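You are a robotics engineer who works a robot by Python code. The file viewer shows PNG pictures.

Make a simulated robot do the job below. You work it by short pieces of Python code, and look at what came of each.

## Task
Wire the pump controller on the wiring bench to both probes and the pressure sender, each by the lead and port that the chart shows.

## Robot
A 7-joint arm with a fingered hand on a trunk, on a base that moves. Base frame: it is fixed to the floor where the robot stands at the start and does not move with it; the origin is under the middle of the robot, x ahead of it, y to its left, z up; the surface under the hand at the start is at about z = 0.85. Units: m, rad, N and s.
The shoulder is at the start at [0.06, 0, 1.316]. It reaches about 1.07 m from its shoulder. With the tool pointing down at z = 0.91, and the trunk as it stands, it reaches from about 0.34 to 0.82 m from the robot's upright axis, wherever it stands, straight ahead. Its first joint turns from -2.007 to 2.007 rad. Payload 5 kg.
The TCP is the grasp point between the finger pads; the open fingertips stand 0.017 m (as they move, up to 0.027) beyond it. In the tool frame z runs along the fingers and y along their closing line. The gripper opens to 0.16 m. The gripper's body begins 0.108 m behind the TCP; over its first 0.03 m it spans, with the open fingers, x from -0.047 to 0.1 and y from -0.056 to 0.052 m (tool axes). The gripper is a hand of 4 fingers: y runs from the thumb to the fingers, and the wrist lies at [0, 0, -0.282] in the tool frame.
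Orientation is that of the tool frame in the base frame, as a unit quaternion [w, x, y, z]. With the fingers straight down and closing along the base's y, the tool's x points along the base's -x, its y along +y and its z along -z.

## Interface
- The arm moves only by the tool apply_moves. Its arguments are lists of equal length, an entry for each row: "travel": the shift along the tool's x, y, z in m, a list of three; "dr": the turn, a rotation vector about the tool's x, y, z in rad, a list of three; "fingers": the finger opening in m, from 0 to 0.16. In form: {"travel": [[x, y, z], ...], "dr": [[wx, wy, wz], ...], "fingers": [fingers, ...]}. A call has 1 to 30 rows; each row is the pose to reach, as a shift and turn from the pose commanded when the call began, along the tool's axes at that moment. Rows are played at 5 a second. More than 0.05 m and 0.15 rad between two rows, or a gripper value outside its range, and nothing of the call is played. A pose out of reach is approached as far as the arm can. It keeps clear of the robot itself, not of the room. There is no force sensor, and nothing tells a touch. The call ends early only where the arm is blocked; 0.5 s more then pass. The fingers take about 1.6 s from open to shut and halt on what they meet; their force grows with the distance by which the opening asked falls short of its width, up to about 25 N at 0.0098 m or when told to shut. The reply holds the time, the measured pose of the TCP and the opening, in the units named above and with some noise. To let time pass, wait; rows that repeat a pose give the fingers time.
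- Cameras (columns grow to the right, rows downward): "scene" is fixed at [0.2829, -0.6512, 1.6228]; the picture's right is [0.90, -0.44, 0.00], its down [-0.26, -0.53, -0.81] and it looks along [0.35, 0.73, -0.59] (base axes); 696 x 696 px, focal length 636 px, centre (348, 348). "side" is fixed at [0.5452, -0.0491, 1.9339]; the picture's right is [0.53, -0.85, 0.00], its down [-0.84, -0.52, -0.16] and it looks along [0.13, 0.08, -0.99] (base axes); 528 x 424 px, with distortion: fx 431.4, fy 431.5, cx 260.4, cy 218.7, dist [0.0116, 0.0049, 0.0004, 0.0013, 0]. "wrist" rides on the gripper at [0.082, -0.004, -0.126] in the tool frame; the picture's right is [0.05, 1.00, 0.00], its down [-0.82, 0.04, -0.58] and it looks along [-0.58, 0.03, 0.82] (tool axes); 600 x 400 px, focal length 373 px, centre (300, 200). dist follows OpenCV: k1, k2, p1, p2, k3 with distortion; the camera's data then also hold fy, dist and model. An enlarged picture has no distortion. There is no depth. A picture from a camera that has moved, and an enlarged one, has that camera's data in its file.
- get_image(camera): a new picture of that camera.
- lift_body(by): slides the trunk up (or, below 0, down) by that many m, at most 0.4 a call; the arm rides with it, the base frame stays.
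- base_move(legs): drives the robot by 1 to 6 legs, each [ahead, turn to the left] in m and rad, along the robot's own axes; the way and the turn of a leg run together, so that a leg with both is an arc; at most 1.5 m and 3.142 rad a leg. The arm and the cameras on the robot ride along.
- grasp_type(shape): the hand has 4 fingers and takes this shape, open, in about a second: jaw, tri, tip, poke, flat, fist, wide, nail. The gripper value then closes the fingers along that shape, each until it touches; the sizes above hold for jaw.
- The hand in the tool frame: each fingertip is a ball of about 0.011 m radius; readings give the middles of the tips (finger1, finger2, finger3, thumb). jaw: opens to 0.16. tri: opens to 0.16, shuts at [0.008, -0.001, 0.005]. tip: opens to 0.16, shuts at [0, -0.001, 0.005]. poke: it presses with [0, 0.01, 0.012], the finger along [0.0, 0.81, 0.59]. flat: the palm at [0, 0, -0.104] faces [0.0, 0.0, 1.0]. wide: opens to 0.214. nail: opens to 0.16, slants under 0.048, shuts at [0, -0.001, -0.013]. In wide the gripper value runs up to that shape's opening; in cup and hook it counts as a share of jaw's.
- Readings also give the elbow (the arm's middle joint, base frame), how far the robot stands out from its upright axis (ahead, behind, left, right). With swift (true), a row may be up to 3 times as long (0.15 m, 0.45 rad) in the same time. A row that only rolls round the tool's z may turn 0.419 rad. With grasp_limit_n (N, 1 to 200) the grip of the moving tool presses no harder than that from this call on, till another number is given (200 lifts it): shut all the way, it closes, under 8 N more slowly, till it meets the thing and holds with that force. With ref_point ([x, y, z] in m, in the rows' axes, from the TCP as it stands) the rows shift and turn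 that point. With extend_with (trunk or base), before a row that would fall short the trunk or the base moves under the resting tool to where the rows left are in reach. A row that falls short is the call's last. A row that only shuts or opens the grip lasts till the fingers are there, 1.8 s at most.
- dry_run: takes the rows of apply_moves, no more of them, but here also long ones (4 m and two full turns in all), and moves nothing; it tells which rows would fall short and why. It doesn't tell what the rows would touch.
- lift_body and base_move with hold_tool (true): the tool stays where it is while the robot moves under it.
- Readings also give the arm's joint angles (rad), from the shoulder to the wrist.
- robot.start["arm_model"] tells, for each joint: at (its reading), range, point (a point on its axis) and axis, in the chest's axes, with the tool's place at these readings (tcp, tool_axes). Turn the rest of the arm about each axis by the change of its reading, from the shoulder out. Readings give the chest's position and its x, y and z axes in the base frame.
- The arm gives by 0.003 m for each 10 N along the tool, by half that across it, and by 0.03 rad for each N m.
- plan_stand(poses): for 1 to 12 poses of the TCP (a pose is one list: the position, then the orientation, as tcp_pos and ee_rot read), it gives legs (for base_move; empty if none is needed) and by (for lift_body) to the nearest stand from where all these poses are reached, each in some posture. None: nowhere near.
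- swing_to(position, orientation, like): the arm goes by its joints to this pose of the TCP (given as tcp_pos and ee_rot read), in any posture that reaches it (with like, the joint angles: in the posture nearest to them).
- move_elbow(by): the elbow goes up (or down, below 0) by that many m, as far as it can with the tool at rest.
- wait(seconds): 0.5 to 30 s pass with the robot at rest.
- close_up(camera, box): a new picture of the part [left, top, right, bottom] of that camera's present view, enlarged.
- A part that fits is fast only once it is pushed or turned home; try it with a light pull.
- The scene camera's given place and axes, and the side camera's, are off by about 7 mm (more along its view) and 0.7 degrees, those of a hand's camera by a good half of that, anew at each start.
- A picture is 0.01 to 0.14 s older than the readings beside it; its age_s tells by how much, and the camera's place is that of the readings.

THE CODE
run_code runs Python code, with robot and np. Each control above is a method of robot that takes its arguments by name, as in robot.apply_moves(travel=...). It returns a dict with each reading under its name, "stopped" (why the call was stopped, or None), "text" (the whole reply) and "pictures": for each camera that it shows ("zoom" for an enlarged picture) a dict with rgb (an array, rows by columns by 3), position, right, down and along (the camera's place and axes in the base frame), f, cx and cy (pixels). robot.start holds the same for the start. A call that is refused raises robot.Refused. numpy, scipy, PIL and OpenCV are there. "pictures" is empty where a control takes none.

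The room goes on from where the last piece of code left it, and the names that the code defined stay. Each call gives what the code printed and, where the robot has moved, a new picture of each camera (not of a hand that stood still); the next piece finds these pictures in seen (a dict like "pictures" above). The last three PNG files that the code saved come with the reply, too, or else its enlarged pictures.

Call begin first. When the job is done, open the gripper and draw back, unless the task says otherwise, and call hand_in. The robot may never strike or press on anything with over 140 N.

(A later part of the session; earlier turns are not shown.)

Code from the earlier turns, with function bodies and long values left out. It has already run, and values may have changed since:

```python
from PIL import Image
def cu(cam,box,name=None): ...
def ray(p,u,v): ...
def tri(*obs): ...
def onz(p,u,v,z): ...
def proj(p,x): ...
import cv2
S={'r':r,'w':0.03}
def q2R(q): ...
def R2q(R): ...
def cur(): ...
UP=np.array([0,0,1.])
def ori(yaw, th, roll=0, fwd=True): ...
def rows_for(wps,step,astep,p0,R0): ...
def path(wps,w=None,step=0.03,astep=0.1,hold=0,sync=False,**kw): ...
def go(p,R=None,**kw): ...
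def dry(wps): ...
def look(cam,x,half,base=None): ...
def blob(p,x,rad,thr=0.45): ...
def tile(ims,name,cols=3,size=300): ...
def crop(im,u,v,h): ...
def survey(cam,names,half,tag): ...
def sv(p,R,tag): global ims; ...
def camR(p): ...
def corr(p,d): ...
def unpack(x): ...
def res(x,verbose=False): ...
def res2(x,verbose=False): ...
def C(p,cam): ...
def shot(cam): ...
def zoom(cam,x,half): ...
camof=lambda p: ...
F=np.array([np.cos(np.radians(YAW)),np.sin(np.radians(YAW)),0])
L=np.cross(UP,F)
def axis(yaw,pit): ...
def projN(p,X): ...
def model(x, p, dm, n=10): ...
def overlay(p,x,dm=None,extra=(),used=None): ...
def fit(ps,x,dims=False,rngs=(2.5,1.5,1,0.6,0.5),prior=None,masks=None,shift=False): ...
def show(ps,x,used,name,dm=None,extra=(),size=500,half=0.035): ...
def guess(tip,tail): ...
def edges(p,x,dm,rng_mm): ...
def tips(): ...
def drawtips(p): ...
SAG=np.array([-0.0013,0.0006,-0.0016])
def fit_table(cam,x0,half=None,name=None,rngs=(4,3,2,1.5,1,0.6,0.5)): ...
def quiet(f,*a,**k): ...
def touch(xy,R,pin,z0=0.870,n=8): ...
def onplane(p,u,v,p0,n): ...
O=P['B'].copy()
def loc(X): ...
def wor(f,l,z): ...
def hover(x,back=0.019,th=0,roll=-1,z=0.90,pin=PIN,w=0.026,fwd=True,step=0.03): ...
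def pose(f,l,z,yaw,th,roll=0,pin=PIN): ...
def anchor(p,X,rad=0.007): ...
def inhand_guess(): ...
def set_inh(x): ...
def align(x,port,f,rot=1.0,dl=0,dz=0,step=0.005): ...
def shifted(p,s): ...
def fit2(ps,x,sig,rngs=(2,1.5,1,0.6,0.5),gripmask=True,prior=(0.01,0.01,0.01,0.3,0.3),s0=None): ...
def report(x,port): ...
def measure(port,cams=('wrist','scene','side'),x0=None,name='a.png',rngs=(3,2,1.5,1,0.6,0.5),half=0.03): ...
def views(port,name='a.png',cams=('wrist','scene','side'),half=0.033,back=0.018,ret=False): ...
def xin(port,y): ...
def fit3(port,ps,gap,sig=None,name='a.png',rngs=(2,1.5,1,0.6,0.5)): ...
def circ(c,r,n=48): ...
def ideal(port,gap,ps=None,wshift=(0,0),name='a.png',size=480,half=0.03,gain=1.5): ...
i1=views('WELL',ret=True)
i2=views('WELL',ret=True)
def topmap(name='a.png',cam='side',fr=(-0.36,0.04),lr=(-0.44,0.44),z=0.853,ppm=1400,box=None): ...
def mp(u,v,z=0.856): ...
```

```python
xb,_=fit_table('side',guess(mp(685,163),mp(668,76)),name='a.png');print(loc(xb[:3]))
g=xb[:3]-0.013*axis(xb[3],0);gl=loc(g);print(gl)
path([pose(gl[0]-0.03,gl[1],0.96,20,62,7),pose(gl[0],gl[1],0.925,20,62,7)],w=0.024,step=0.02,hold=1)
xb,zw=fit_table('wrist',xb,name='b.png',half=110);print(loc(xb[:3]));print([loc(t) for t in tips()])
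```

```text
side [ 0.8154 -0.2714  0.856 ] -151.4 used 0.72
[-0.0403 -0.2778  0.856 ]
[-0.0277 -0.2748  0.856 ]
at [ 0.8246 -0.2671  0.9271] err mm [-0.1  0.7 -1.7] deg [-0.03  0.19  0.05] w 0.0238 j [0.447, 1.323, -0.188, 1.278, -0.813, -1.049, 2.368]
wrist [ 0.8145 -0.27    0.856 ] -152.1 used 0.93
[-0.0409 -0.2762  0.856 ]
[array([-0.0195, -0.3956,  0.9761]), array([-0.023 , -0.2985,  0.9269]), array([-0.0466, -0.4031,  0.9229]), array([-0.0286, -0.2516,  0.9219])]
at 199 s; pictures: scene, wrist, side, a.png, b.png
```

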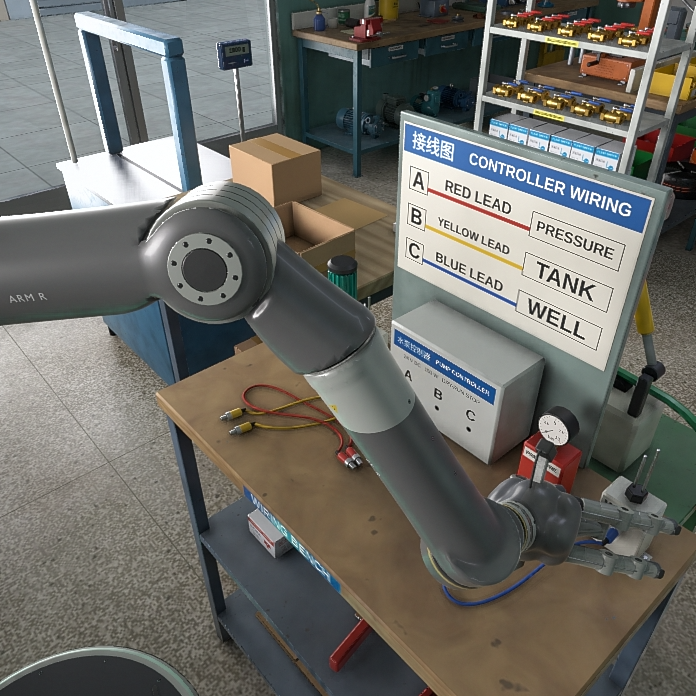

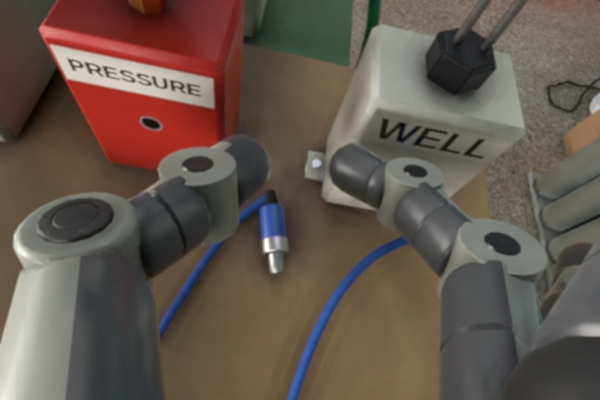

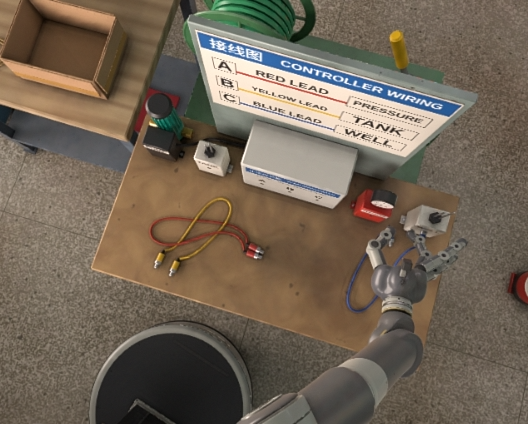

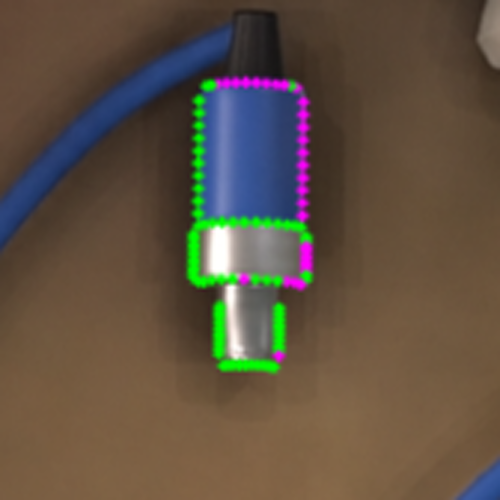

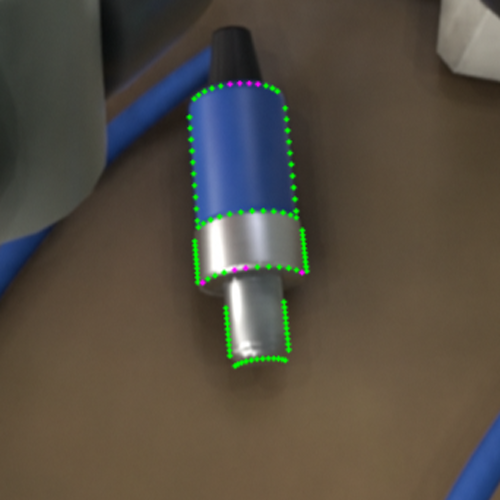

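```python
g=xb[:3]-0.012*axis(xb[3],0);gl=loc(g)
go(*pose(gl[0],gl[1],0.925,20,55,7),w=0.004,hold=1)
go(*pose(gl[0],gl[1],0.880,20,55,7),step=0.008,hold=2)
zw=zoom('wrist',g,130);zd=zoom('side',g,60)
go(*pose(gl[0],gl[1],0.8675,20,55,7),step=0.003,hold=2);print([loc(t) for t in tips()])
zw2=zoom('wrist',g,130)
go(S['cp']-0.03*F+0.002*L,step=0.005,hold=1)
zw3=zoom('wrist',g-0.03*F,130)
tile([zw['rgb'],zw2['rgb'],zw3['rgb'],zd['rgb']],'a.png',2,560)
```

```text
at [ 0.8242 -0.2657  0.9288] err mm [ 1.1  1.2 -0.5] deg [ 0.07 -0.1   0.24] w 0.0053 j [0.384, 1.274, -0.25, 1.3, -0.913, -0.942, 2.452]
at [ 0.8237 -0.2657  0.8827] err mm [ 0.6  1.2 -1.6] deg [ 0.07 -0.1   0.24] w 0.0042 j [0.389, 1.381, -0.248, 1.215, -0.874, -0.946, 2.424]
at [ 0.8215 -0.2653  0.8719] err mm [-1.6  1.6  0.1] deg [-0.23 -0.11  0.06] w 0.005 j [0.394, 1.407, -0.243, 1.194, -0.867, -0.942, 2.412]
[array([-0.0133, -0.3853,  0.9165]), array([-0.0279, -0.2844,  0.8703]), array([-0.0445, -0.3912,  0.8659]), array([-0.0314, -0.2608,  0.8685])]
at [ 0.7936 -0.2703  0.8717] err mm [-0.1  2.4 -0.1] deg [-0.01 -0.22  0.18] w 0.0017 j [0.424, 1.368, -0.23, 1.295, -0.834, -0.988, 2.342]
at 206 s; pictures: scene, wrist, side, a.png
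```

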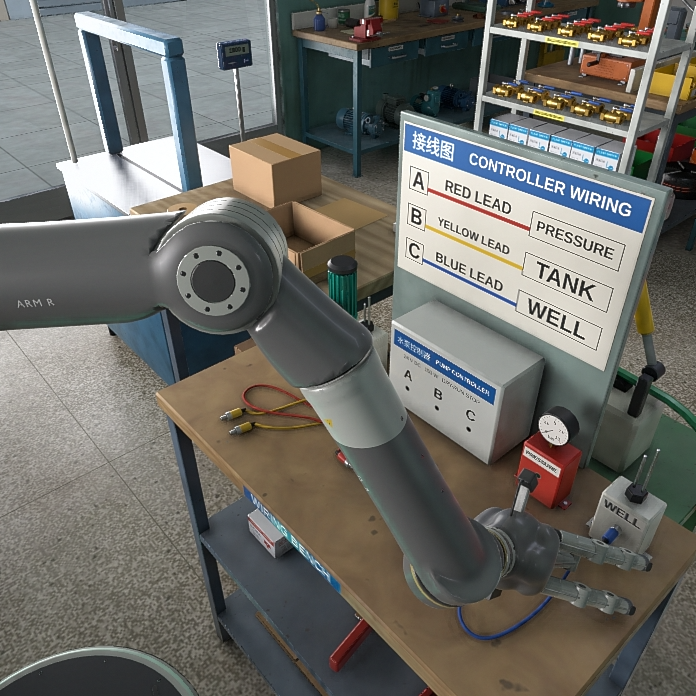

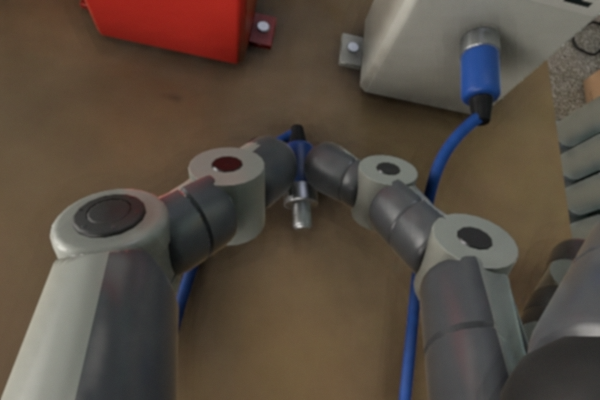

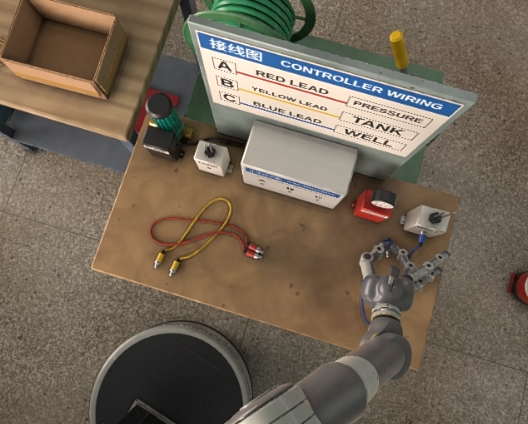

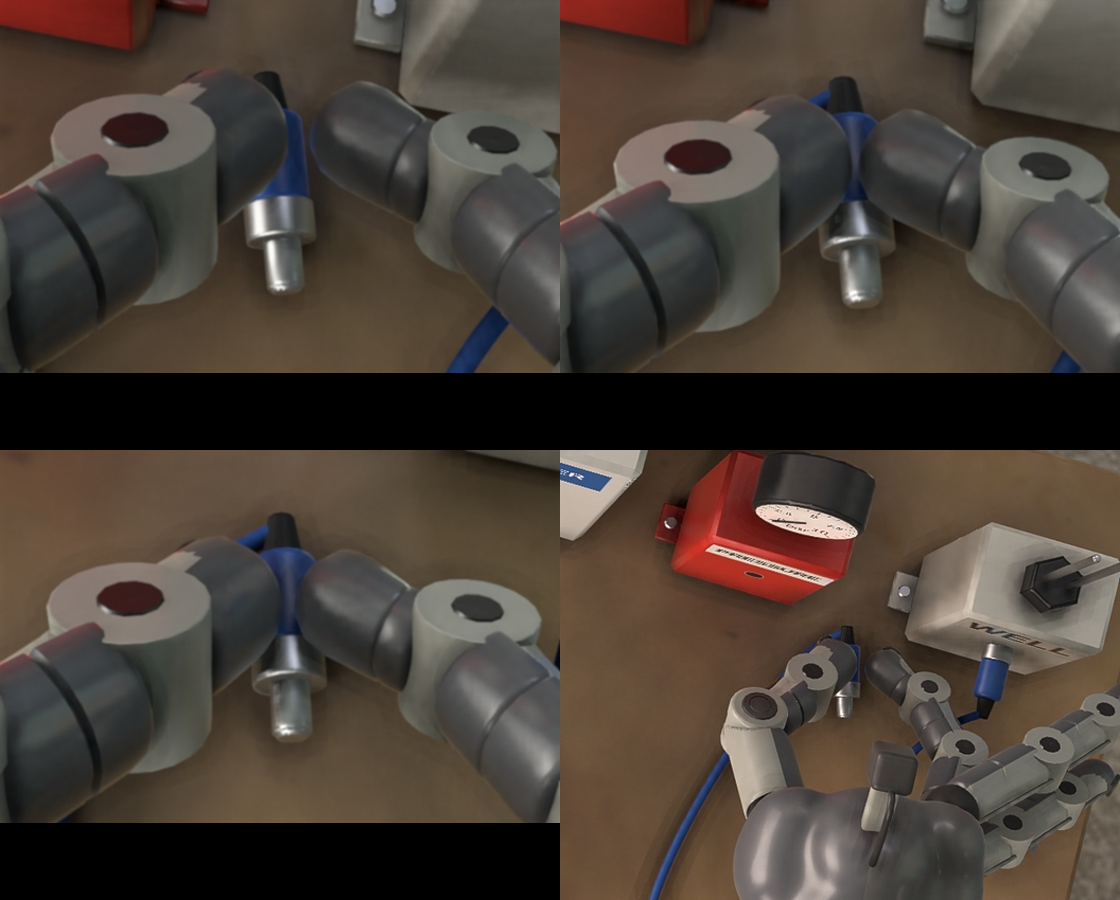

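```python
path([pose(-0.085,-0.24,0.8678,20,55,7),pose(-0.125,-0.16,0.8678,20,55,7)],step=0.008,hold=1)
zw3=zoom('wrist',tips()[[1,3]].mean(0),130);Image.fromarray(zw3['rgb']).save('b.png')
go(S['cp']+0.02*UP,step=0.005)
go(*pose(-0.2,-0.3,1.03,15,45,0),step=0.025,hold=1)
topmap(lr=(-0.44,0.1),ppm=1800,box=[230,170,460,355])
```

```text
at [ 0.701  -0.1795  0.8719] err mm [-0.2  2.5 -0.2] deg [-0.18 -0.15  0.23] w 0.0022 j [0.365, 1.216, -0.178, 1.77, -0.531, -1.133, 2.007]
at [ 0.7006 -0.1809  0.8914] err mm [-0.6  1.1 -0.7] deg [-0.1   0.01  0.01] w 0.0052 j [0.367, 1.166, -0.18, 1.799, -0.557, -1.117, 2.021]
at [ 0.6635 -0.3354  1.0331] err mm [-1.9  1.1 -1.7] deg [0.19 0.07 0.13] w 0.0052 j [0.475, 0.883, -0.372, 1.71, -1.241, -1.018, 2.724]
at 214 s; pictures: scene, wrist, side, b.png, a.png
```

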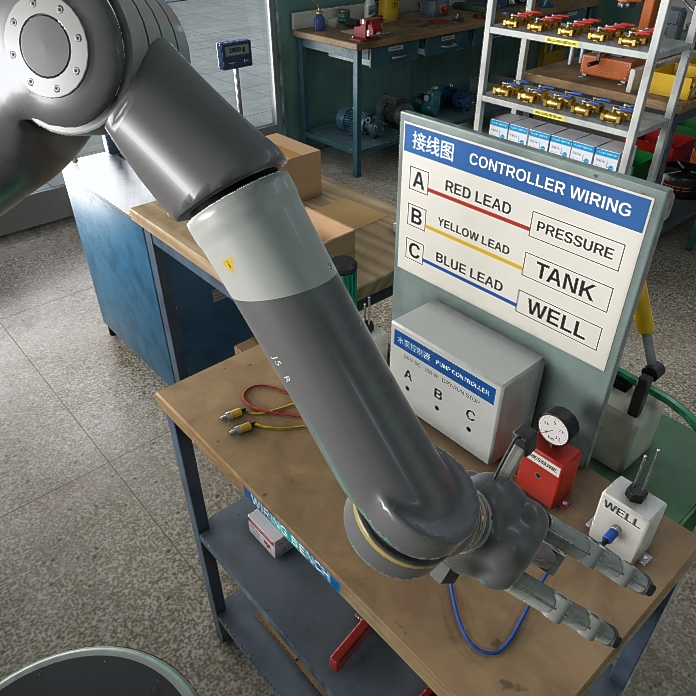

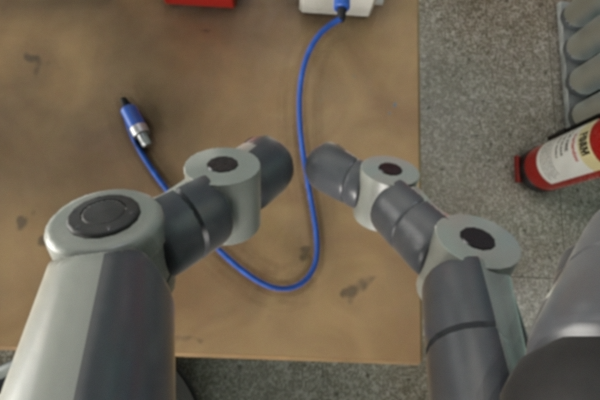

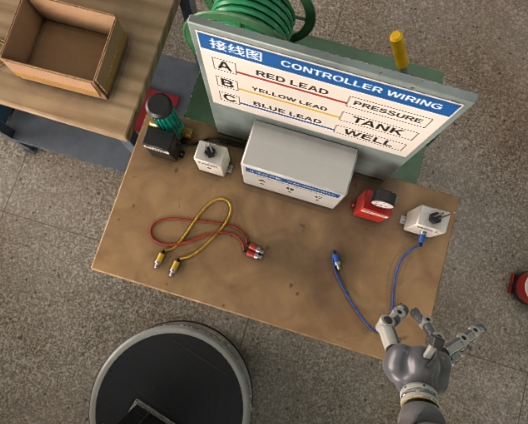

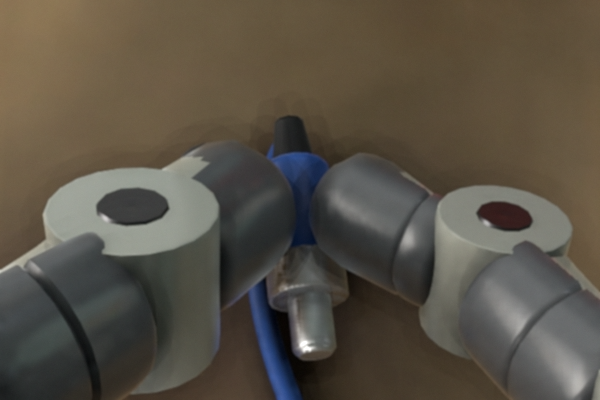

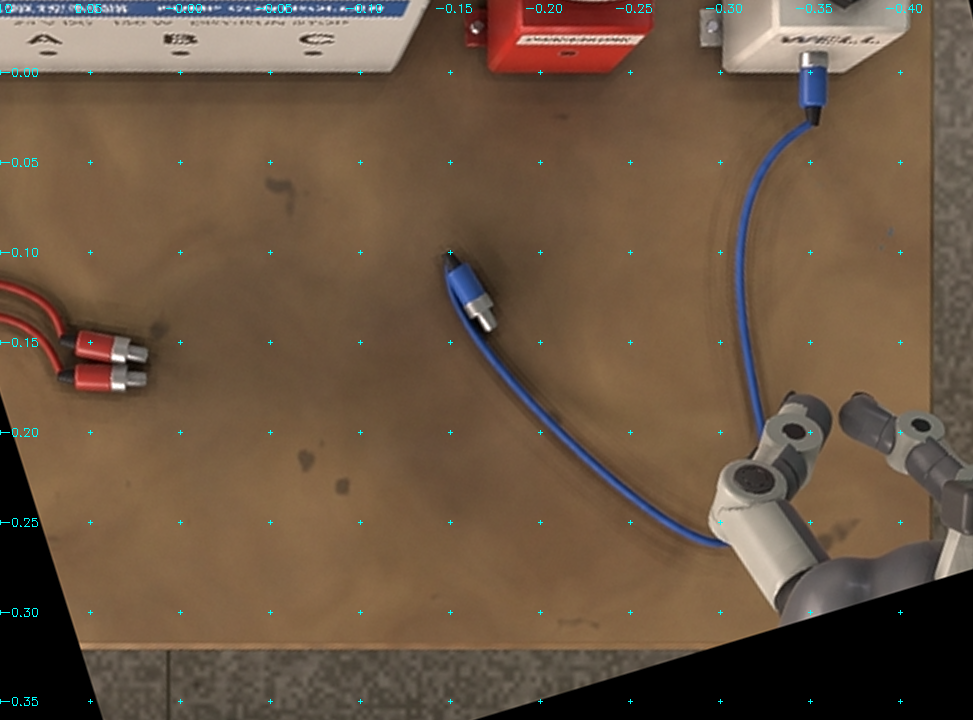

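```python
xb=guess(mp(491,329),mp(448,255))
gl=loc(xb[:3]-0.012*axis(xb[3],0));yb=np.degrees(xb[3]);print(gl,yb)
wps=[pose(-0.24,-0.25,1.0,-30,55),pose(-0.24,-0.22,1.0,-75,45),pose(-0.18,-0.18,0.98,-100,5),pose(gl[0],gl[1],0.93,yb,0,-1)]
dry(wps)
if path(wps,w=0.022,hold=1):
    hover(xb,back=0.012,z=0.89,w=0.022,step=0.015)
    xb,zw=fit_table('wrist',xb,name='b.png',half=110);print(loc(xb[:3]))
```

```text
[-0.122  -0.1607  0.856 ] -134.8399391619129
every row is in reach
fingertips at the last pose, as now bent (base frame): [[0.596, -0.111, 0.948], [0.697, -0.169, 0.929], [0.638, -0.068, 0.948], [0.717, -0.188, 0.932]]
at [ 0.7063 -0.1773  0.9357] err mm [-0.4  2.  -0.4] deg [-0.11 -0.   -0.13] w 0.0229 j [-0.319, 1.424, -1.129, 1.285, 0.892, 1.395, 2.651]
at [ 0.7056 -0.1756  0.8961] err mm [-1.1  3.7  0. ] deg [-0.12 -0.    0.02] w 0.0229 j [-0.307, 1.497, -1.117, 1.246, 0.958, 1.36, 2.663]
wrist [ 0.6985 -0.1862  0.856 ] -134.2 used 0.79
[-0.1312 -0.1652  0.856 ]
at 223 s; pictures: scene, wrist, side, b.png
```

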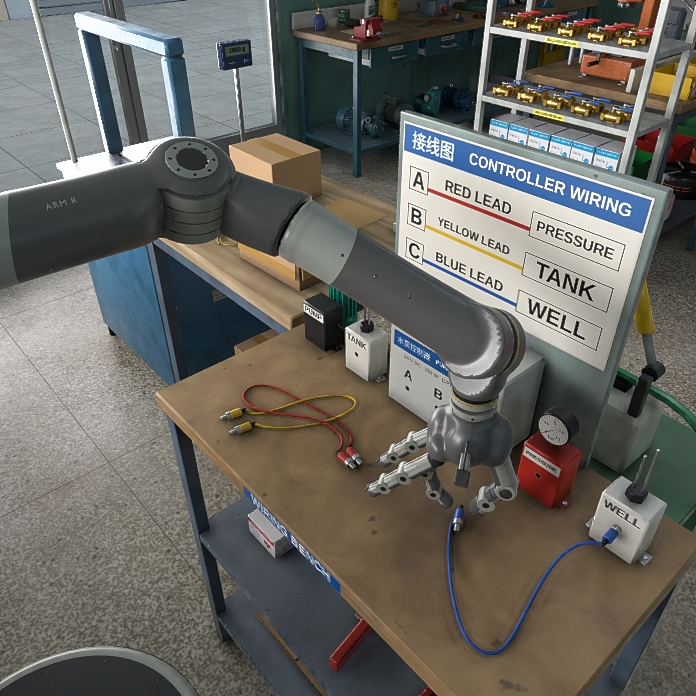

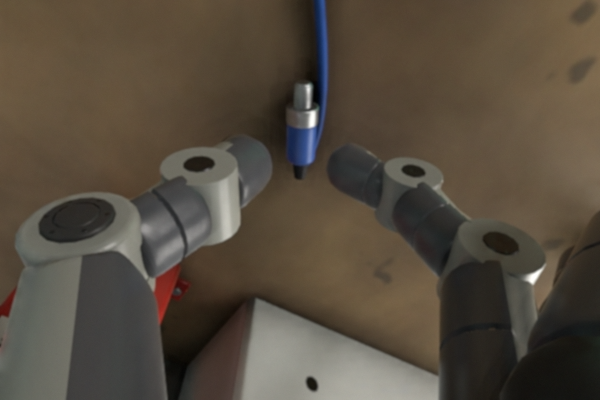

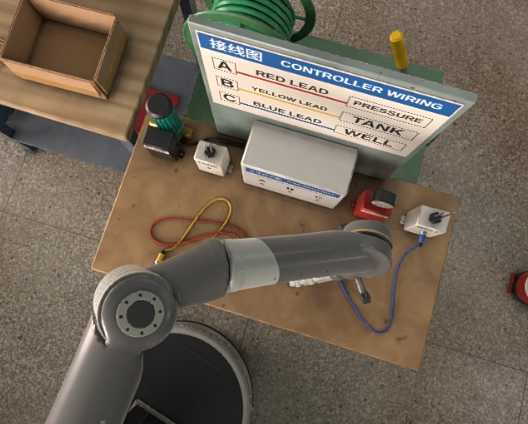

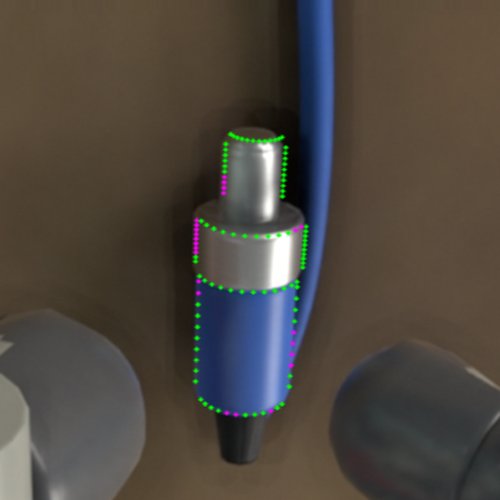

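```python
gl=loc(xb[:3]-0.017*axis(xb[3],0));yb=np.degrees(xb[3])
wps=[pose(gl[0],gl[1],0.862,yb,0,-1),pose(-0.19,-0.2,0.88,-80,0,-1),pose(-0.27,-0.25,0.865,-30,0,-1),pose(-0.27,-0.25,0.865,-30,35,-1),pose(-0.27,-0.25,0.862,-30,65,-1),pose(-0.27,-0.25,0.91,-30,65,-1),pose(-0.1,-0.07,0.91,15,65,3),pose(-0.02,-0.07,0.90,15,65,3)]
dry(wps);print(S['r']['text'])
```

```text
every row is in reach
fingertips at the last pose, as now bent (base frame): [[0.809, -0.185, 0.943], [0.789, -0.086, 0.901], [0.785, -0.195, 0.888], [0.775, -0.042, 0.9]]
time_s: 223.1
tcp_pos: [0.7056, -0.1756, 0.8961]
ee_rot: [0.003, -0.384, 0.923, -0.009]
width: 0.0229
shape: tip
fingertips: [[0.0306, 0.1248, -0.0148], [-0.0003, 0.0218, 0.0061], [-0.03, 0.1257, -0.0154], [0.0002, -0.0242, 0.0043]]
joint angles: [-0.307, 1.497, -1.117, 1.246, 0.958, 1.36, 2.663]
elbow: [0.4407, 0.0823, 1.3212]
joints allow a turn about the tool's z of: [0.349, -6.283]
trunk travel left (down, up): [-0.919, 0.071]
robot x, y, heading: [0.0037, -0.0011, 0.003]
stands out: [0.773, 0.302, 0.345, 0.345]
chest position: [0.0004, 0.0008, 1.3122]
chest axes: [[1.0, 0.0, 0.0001], [0.0, 1.0, -0.0001], [-0.0001, 0.0001, 1.0]]
at 223 s; pictures: scene, wrist, side
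```

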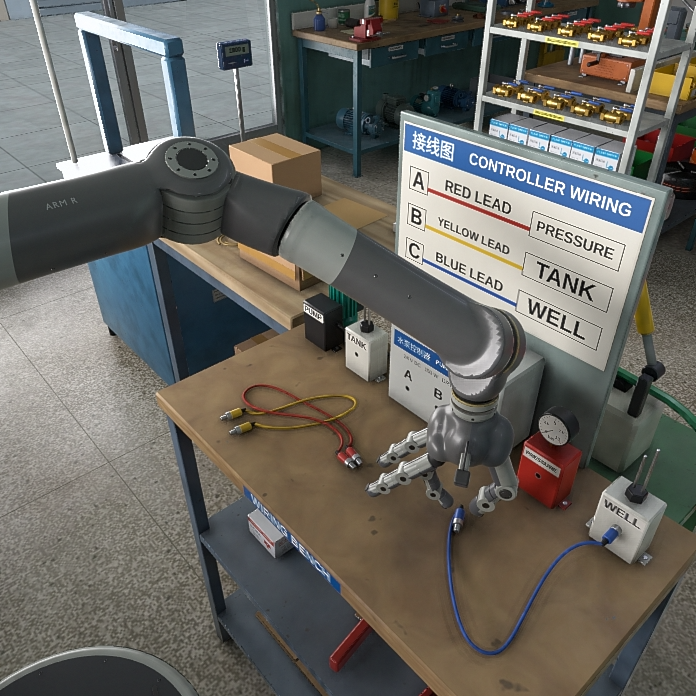

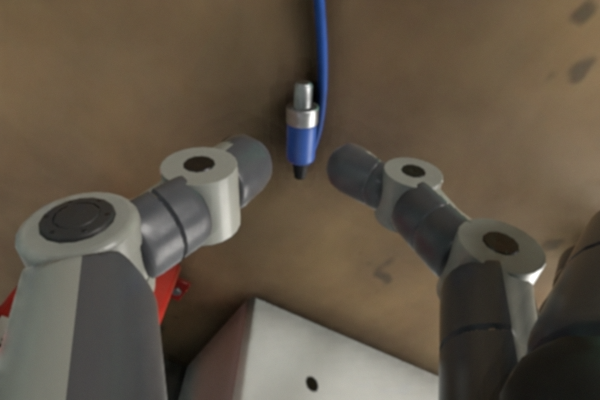

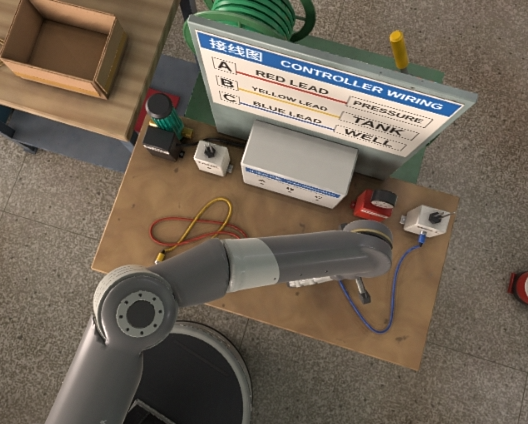

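```python
def resag():
    global SAG
    p=robot.get_image(camera='wrist')['pictures']['wrist']
    e=p['position']-S['cR']@np.array([0.082,-0.004,-0.126])-S['cp']
    SAG=np.array([e[0],e[1],-0.0014]);print('sag',(e*1000).round(1))
def two(name='a.png',cams=('wrist','scene'),ret=False,size=560):
    g=tips()[[1,3]].mean(0);ims=[]
    for c in cams:
        p=zoom(c,g,{'wrist':130,'scene':58,'side':44}[c]);ims.append(crop(p['rgb'],*proj(p,g),int(0.036*p['f']/((g-p['position'])@p['along']))))
    if ret: return ims
    tile(ims,name,len(ims),size)
resag()
hover(xb,back=0.018,z=0.875,w=0.022,step=0.008)
hover(xb,back=0.018,z=0.861,w=0.022,step=0.004);print(tips()[:,2])
i0=two(ret=True)
go(S['cp'],w=0.0,grasp_limit_n=5,hold=1);print(S['r']['fingertips'],tips()[:,2])
i1=two(ret=True)
go(S['cp']+[0,0,0.017],step=0.004,hold=2);print(S['r']['fingertips'])
i2=two(ret=True);tile([i0[0],i1[0],i2[0],i0[1],i1[1],i2[1]],'a.png',3,400)
```

```text
sag [ 0.   1.4 -0.1]
at [ 0.7103 -0.1718  0.8797] err mm [ 0.1  2.1 -1.2] deg [-0.06  0.15  0.03] w 0.0229 j [-0.304, 1.522, -1.105, 1.222, 0.972, 1.34, 2.677]
at [ 0.7081 -0.171   0.869 ] err mm [-2.1  2.9  2.1] deg [-0.01  0.04  0.04] w 0.0235 j [-0.295, 1.539, -1.096, 1.208, 0.986, 1.326, 2.684]
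[0.8817 0.8625 0.8822 0.8651]
at [ 0.7091 -0.1719  0.8679] err mm [-1.1  2.   1. ] deg [-0.14 -0.26 -0.07] w 0.0111 j [-0.298, 1.539, -1.096, 1.211, 0.991, 1.319, 2.684]
[[0.0306, 0.1248, -0.0148], [0.0002, 0.015, 0.0064], [-0.03, 0.1257, -0.0154], [-0.0003, -0.0179, 0.0042]] [0.8799 0.8612 0.8805 0.8641]
at [ 0.7087 -0.1734  0.8823] err mm [-1.5  0.5 -1.6] deg [-0.01  0.04 -0.11] w 0.0094 j [-0.302, 1.515, -1.101, 1.225, 0.969, 1.339, 2.677]
[[0.0298, 0.1069, -0.0004], [-0.0003, 0.0133, 0.0064], [-0.0291, 0.0997, 0.0019], [-0.0004, -0.0176, 0.0039]]
at 228 s; pictures: scene, wrist, side, a.png
```

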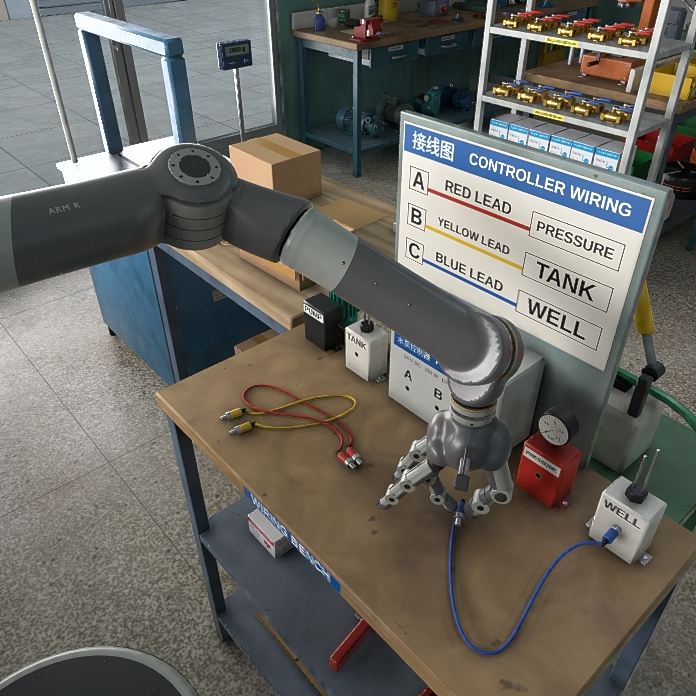

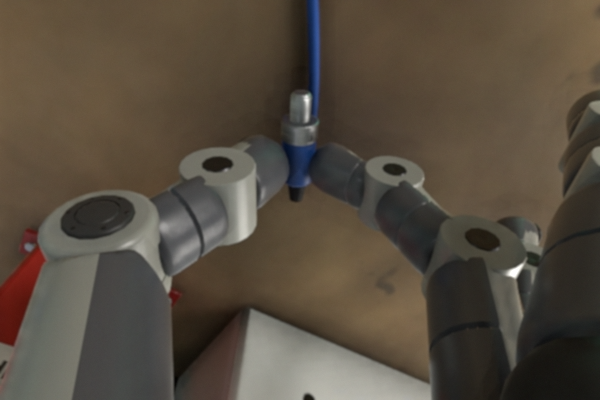

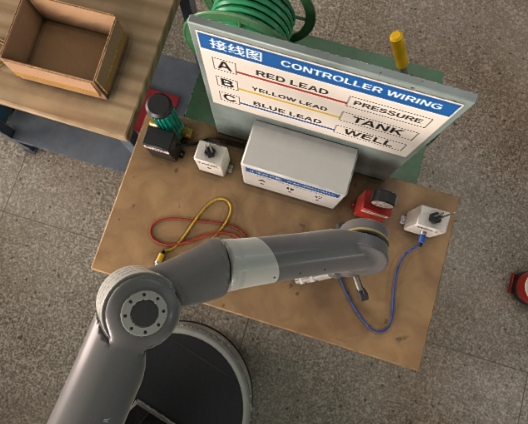

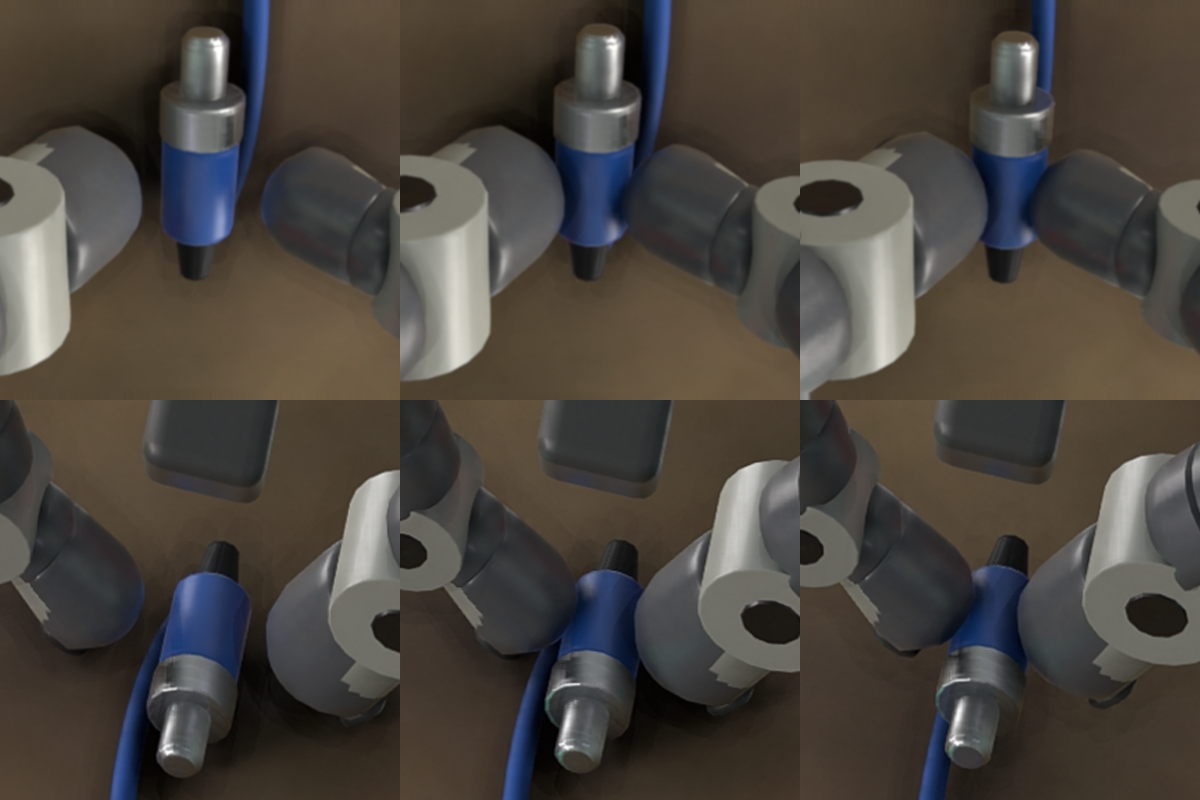

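```python
path([pose(gl[0]-0.01,gl[1],0.93,yb,0,-1),pose(-0.17,-0.17,0.93,-80,10,-1),pose(-0.2,-0.18,0.925,-35,10,-1)],step=0.012,astep=0.06,hold=1)
print(S['r']['fingertips']);two()
```

```text
at [ 0.6328 -0.2194  0.9309] err mm [-1.8  0.7  0.1] deg [-0.09  0.12 -0.08] w 0.0094 j [-0.204, 1.082, -0.756, 1.696, 0.949, 0.756, 0.84]
[[0.0298, 0.1069, -0.0004], [-0.0003, 0.0133, 0.0064], [-0.0291, 0.0997, 0.0019], [-0.0004, -0.0176, 0.0039]]
at 236 s; pictures: scene, wrist, side, a.png
```

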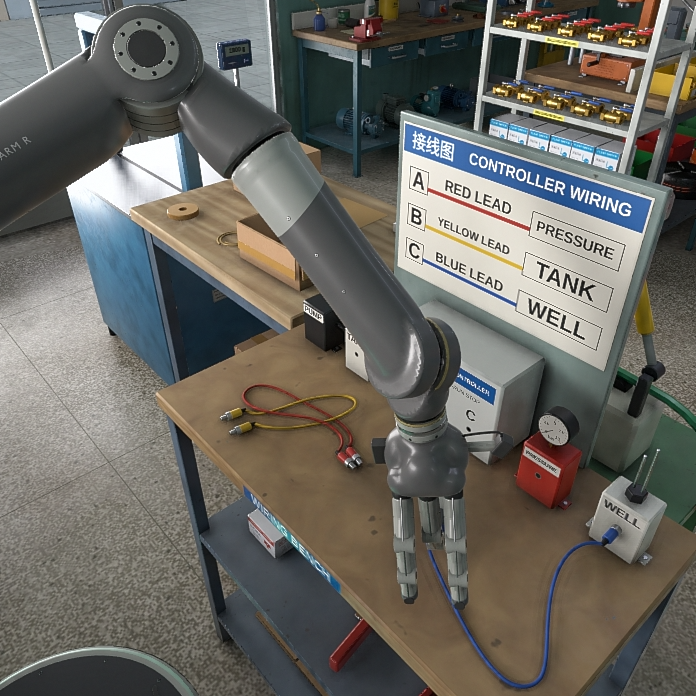

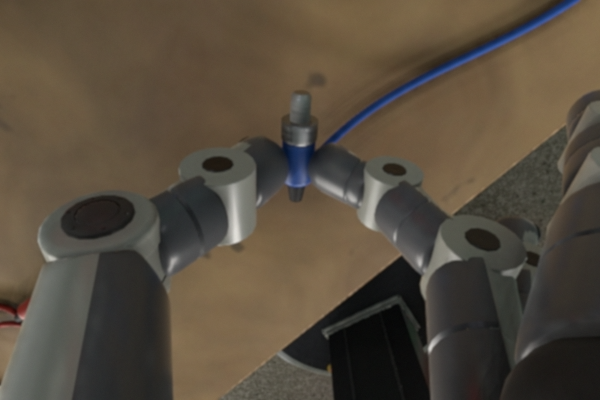

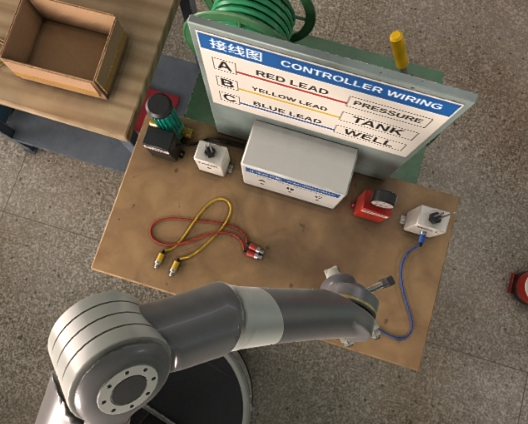

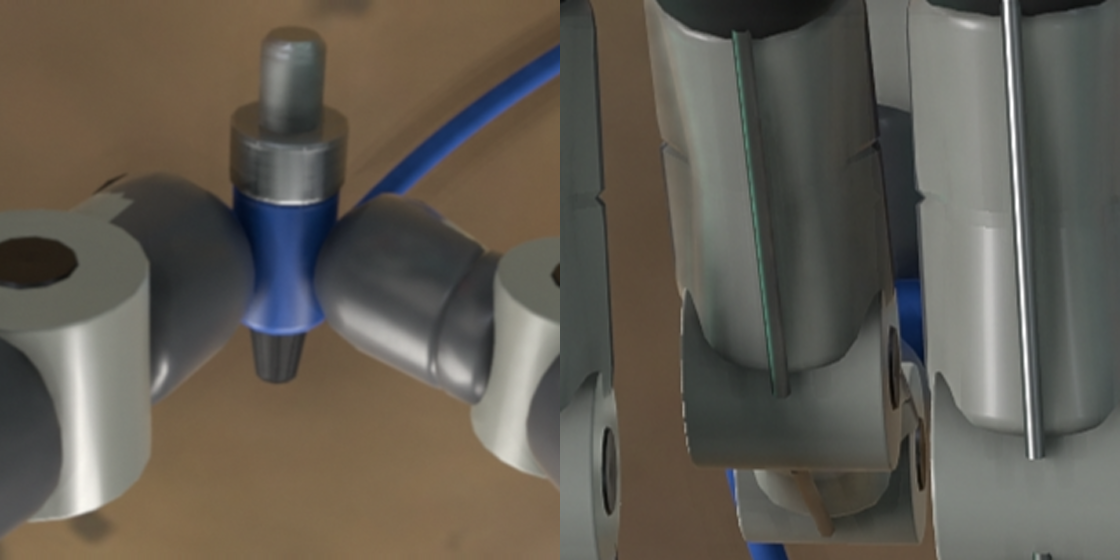

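```python
path([pose(-0.25,-0.2,0.925,-5,5,-1),pose(-0.275,-0.21,0.88,-5,0,-1)],step=0.012,astep=0.06,hold=1)
print(S['r']['fingertips']);two(cams=('wrist',))
```

```text
at [ 0.5712 -0.2677  0.8853] err mm [ 0.1  1.4 -0.6] deg [ 0.26  0.03 -0.16] w 0.0094 j [0.049, 1.126, -0.613, 1.609, 0.703, 0.855, 0.311]
[[0.0298, 0.1069, -0.0004], [-0.0003, 0.0133, 0.0064], [-0.0291, 0.0997, 0.0019], [-0.0004, -0.0176, 0.0039]]
at 239 s; pictures: scene, wrist, side, a.png
```

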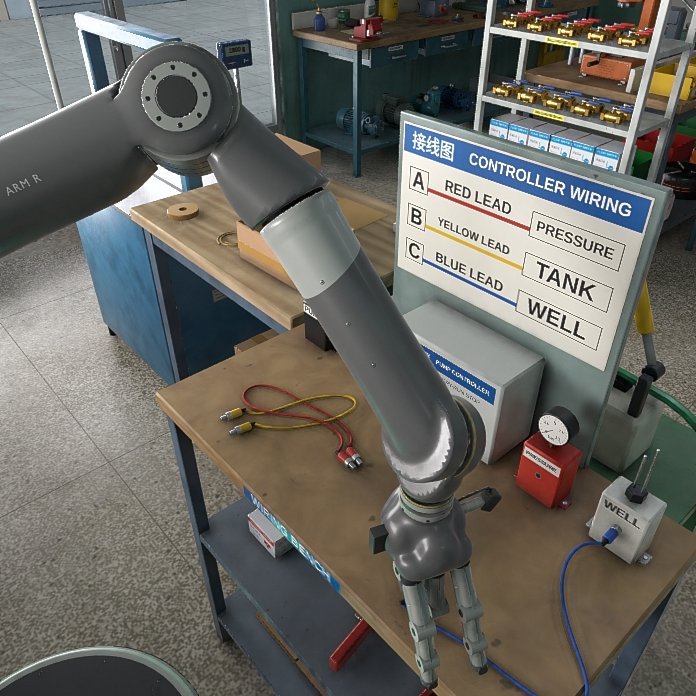

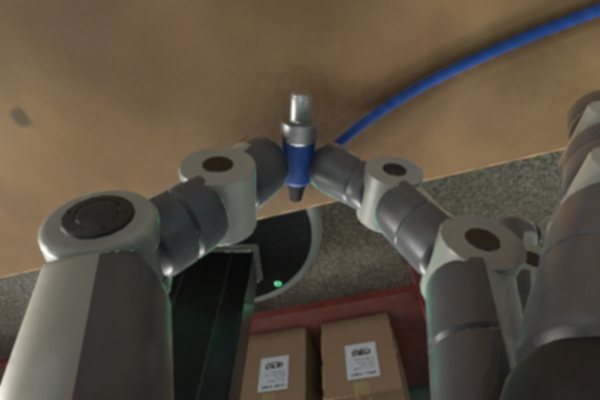

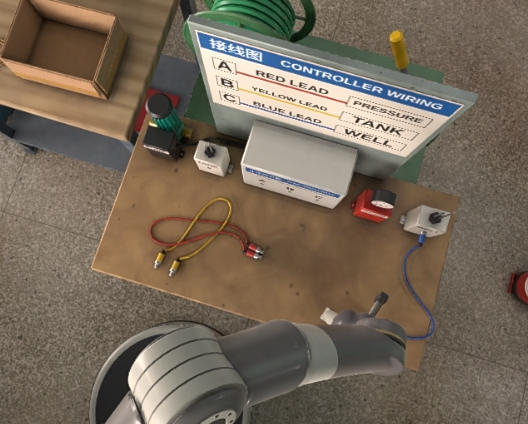

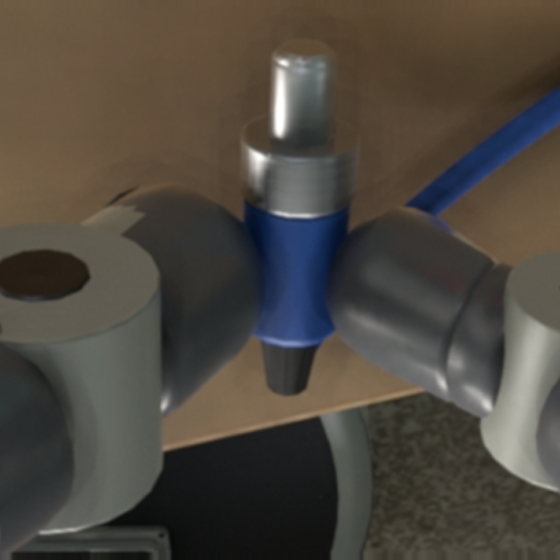

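```python
path([pose(-0.255,-0.21,0.92,0,10,-1),pose(-0.235,-0.21,0.93,10,45,5)],step=0.012,astep=0.06,hold=2)
i1=[shot('wrist')['rgb']]
path([pose(-0.255,-0.21,0.91,0,10,-1),pose(-0.27,-0.21,0.88,-5,0,-1)],step=0.012,astep=0.06,hold=1)
print(S['r']['fingertips']);tile(i1,'a.png',1,600)
```

```text
at [ 0.6063 -0.2576  0.9348] err mm [-0.5  1.3  0.1] deg [-0.03  0.19 -0.03] w 0.0093 j [0.548, 0.929, -0.131, 2.035, 1.993, 0.86, -1.62]
at [ 0.575  -0.2671  0.8856] err mm [-0.9  0.7 -0.3] deg [-0.31  0.06 -0.04] w 0.0093 j [0.063, 1.112, -0.578, 1.607, 0.658, 0.826, 0.358]
[[0.0298, 0.1069, -0.0004], [-0.0003, 0.0133, 0.0064], [-0.0291, 0.0997, 0.0019], [-0.0004, -0.0176, 0.0039]]
at 246 s; pictures: scene, wrist, side, a.png
```

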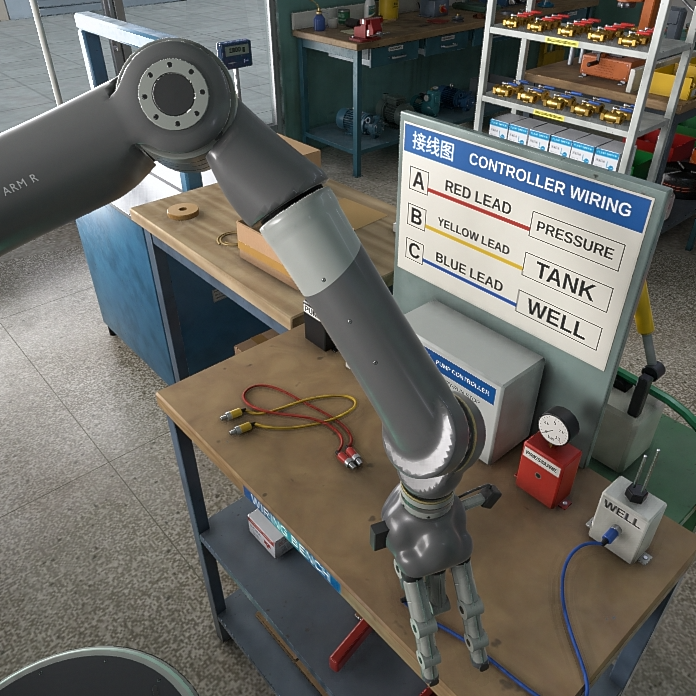

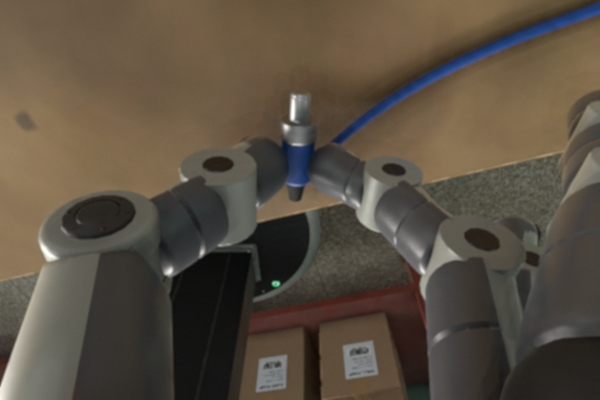

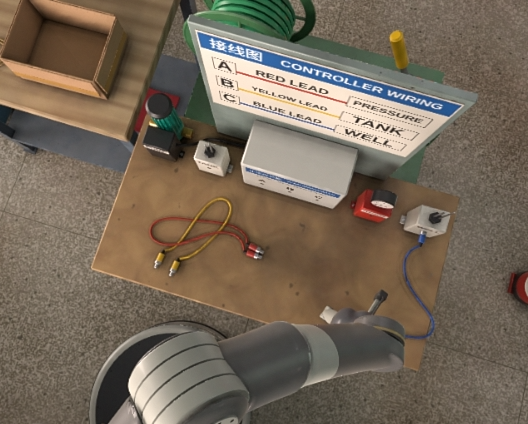

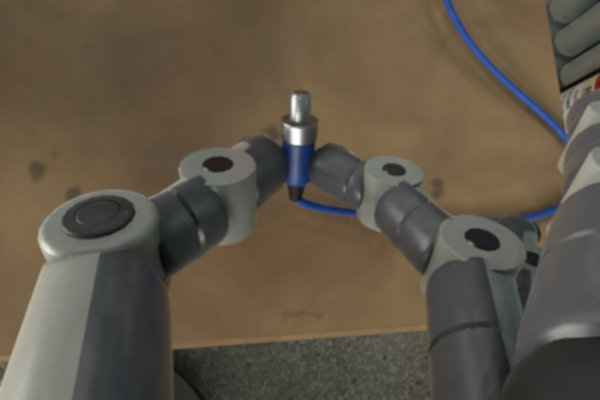

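```python
resag()
path([pose(-0.277,-0.225,0.872,-2,0,-1),pose(-0.277,-0.225,0.8635,-2,0,-1)],step=0.004,hold=1)
i0=two(ret=True,cams=('wrist',))
go(S['cp'],w=0.013);go(S['cp'],w=0.018,hold=3)
i1=two(ret=True,cams=('wrist',));tile(i0+i1,'a.png',2,500)
```

```text
sag [-1.3  0.8  0.2]
at [ 0.5744 -0.283   0.8714] err mm [0.  0.5 2. ] deg [0.15 0.13 0.17] w 0.0092 j [0.115, 1.147, -0.553, 1.56, 0.648, 0.824, 0.297]
at [ 0.5744 -0.2826  0.8711] err mm [0.  0.9 1.7] deg [0.03 0.13 0.05] w 0.0127 j [0.113, 1.147, -0.553, 1.56, 0.648, 0.822, 0.297]
at [ 0.5745 -0.2815  0.8703] err mm [0.1 2.  0.9] deg [0.15 0.24 0.05] w 0.0198 j [0.113, 1.147, -0.553, 1.562, 0.648, 0.824, 0.297]
at 250 s; pictures: scene, wrist, side, a.png
```

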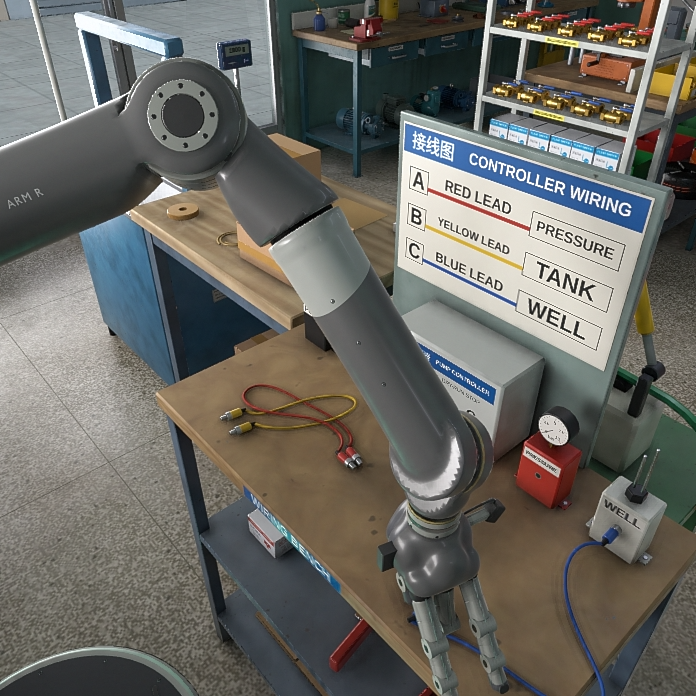

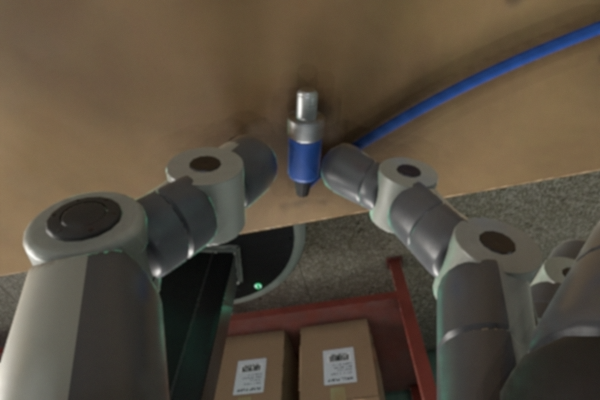

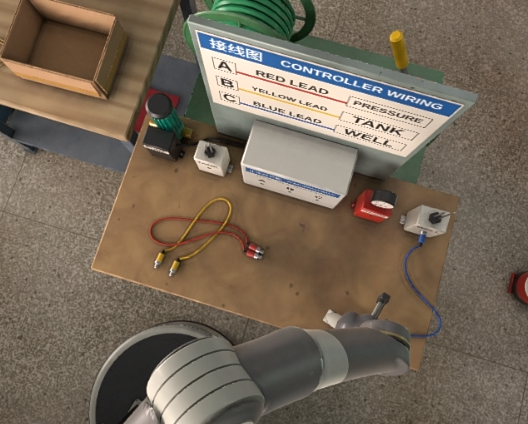

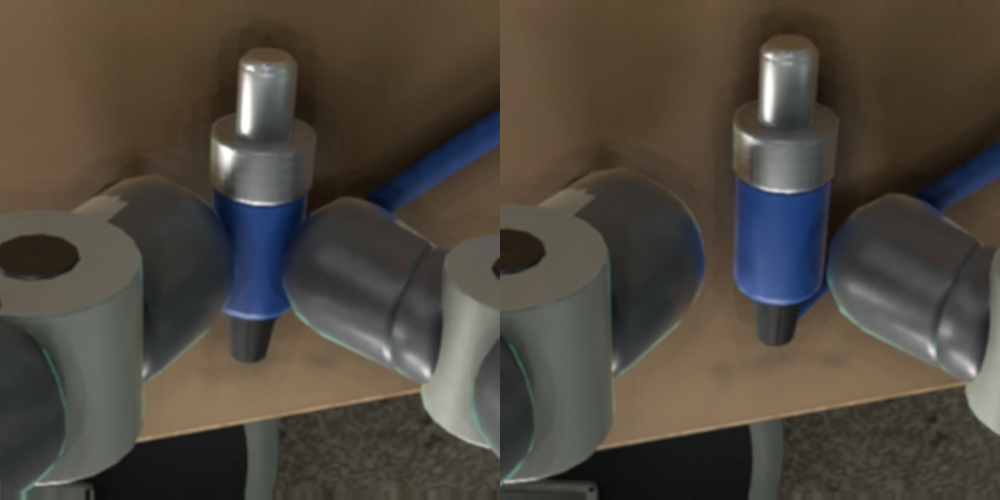

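```python
go(S['cp']+0.022*UP,step=0.003,hold=3)
x0=np.r_[wor(-0.275,-0.228,0.856)+0.018*axis(np.radians(-2),0),np.radians(-2),0]
xb,zw=fit_table('wrist',x0,name='b.png',half=130);print(loc(xb[:3]))
topmap(cam='wrist',fr=(-0.34,-0.2),lr=(-0.36,-0.16),ppm=3500,z=0.854)
```

```text
at [ 0.5744 -0.2822  0.8906] err mm [ 0.   1.3 -0.8] deg [0.26 0.24 0.05] w 0.0185 j [0.103, 1.108, -0.569, 1.578, 0.62, 0.852, 0.3]
wrist [ 0.5895 -0.2795  0.856 ] -3.2 used 0.23
[-0.2606 -0.2271  0.856 ]
at 252 s; pictures: scene, wrist, side, b.png, a.png
```

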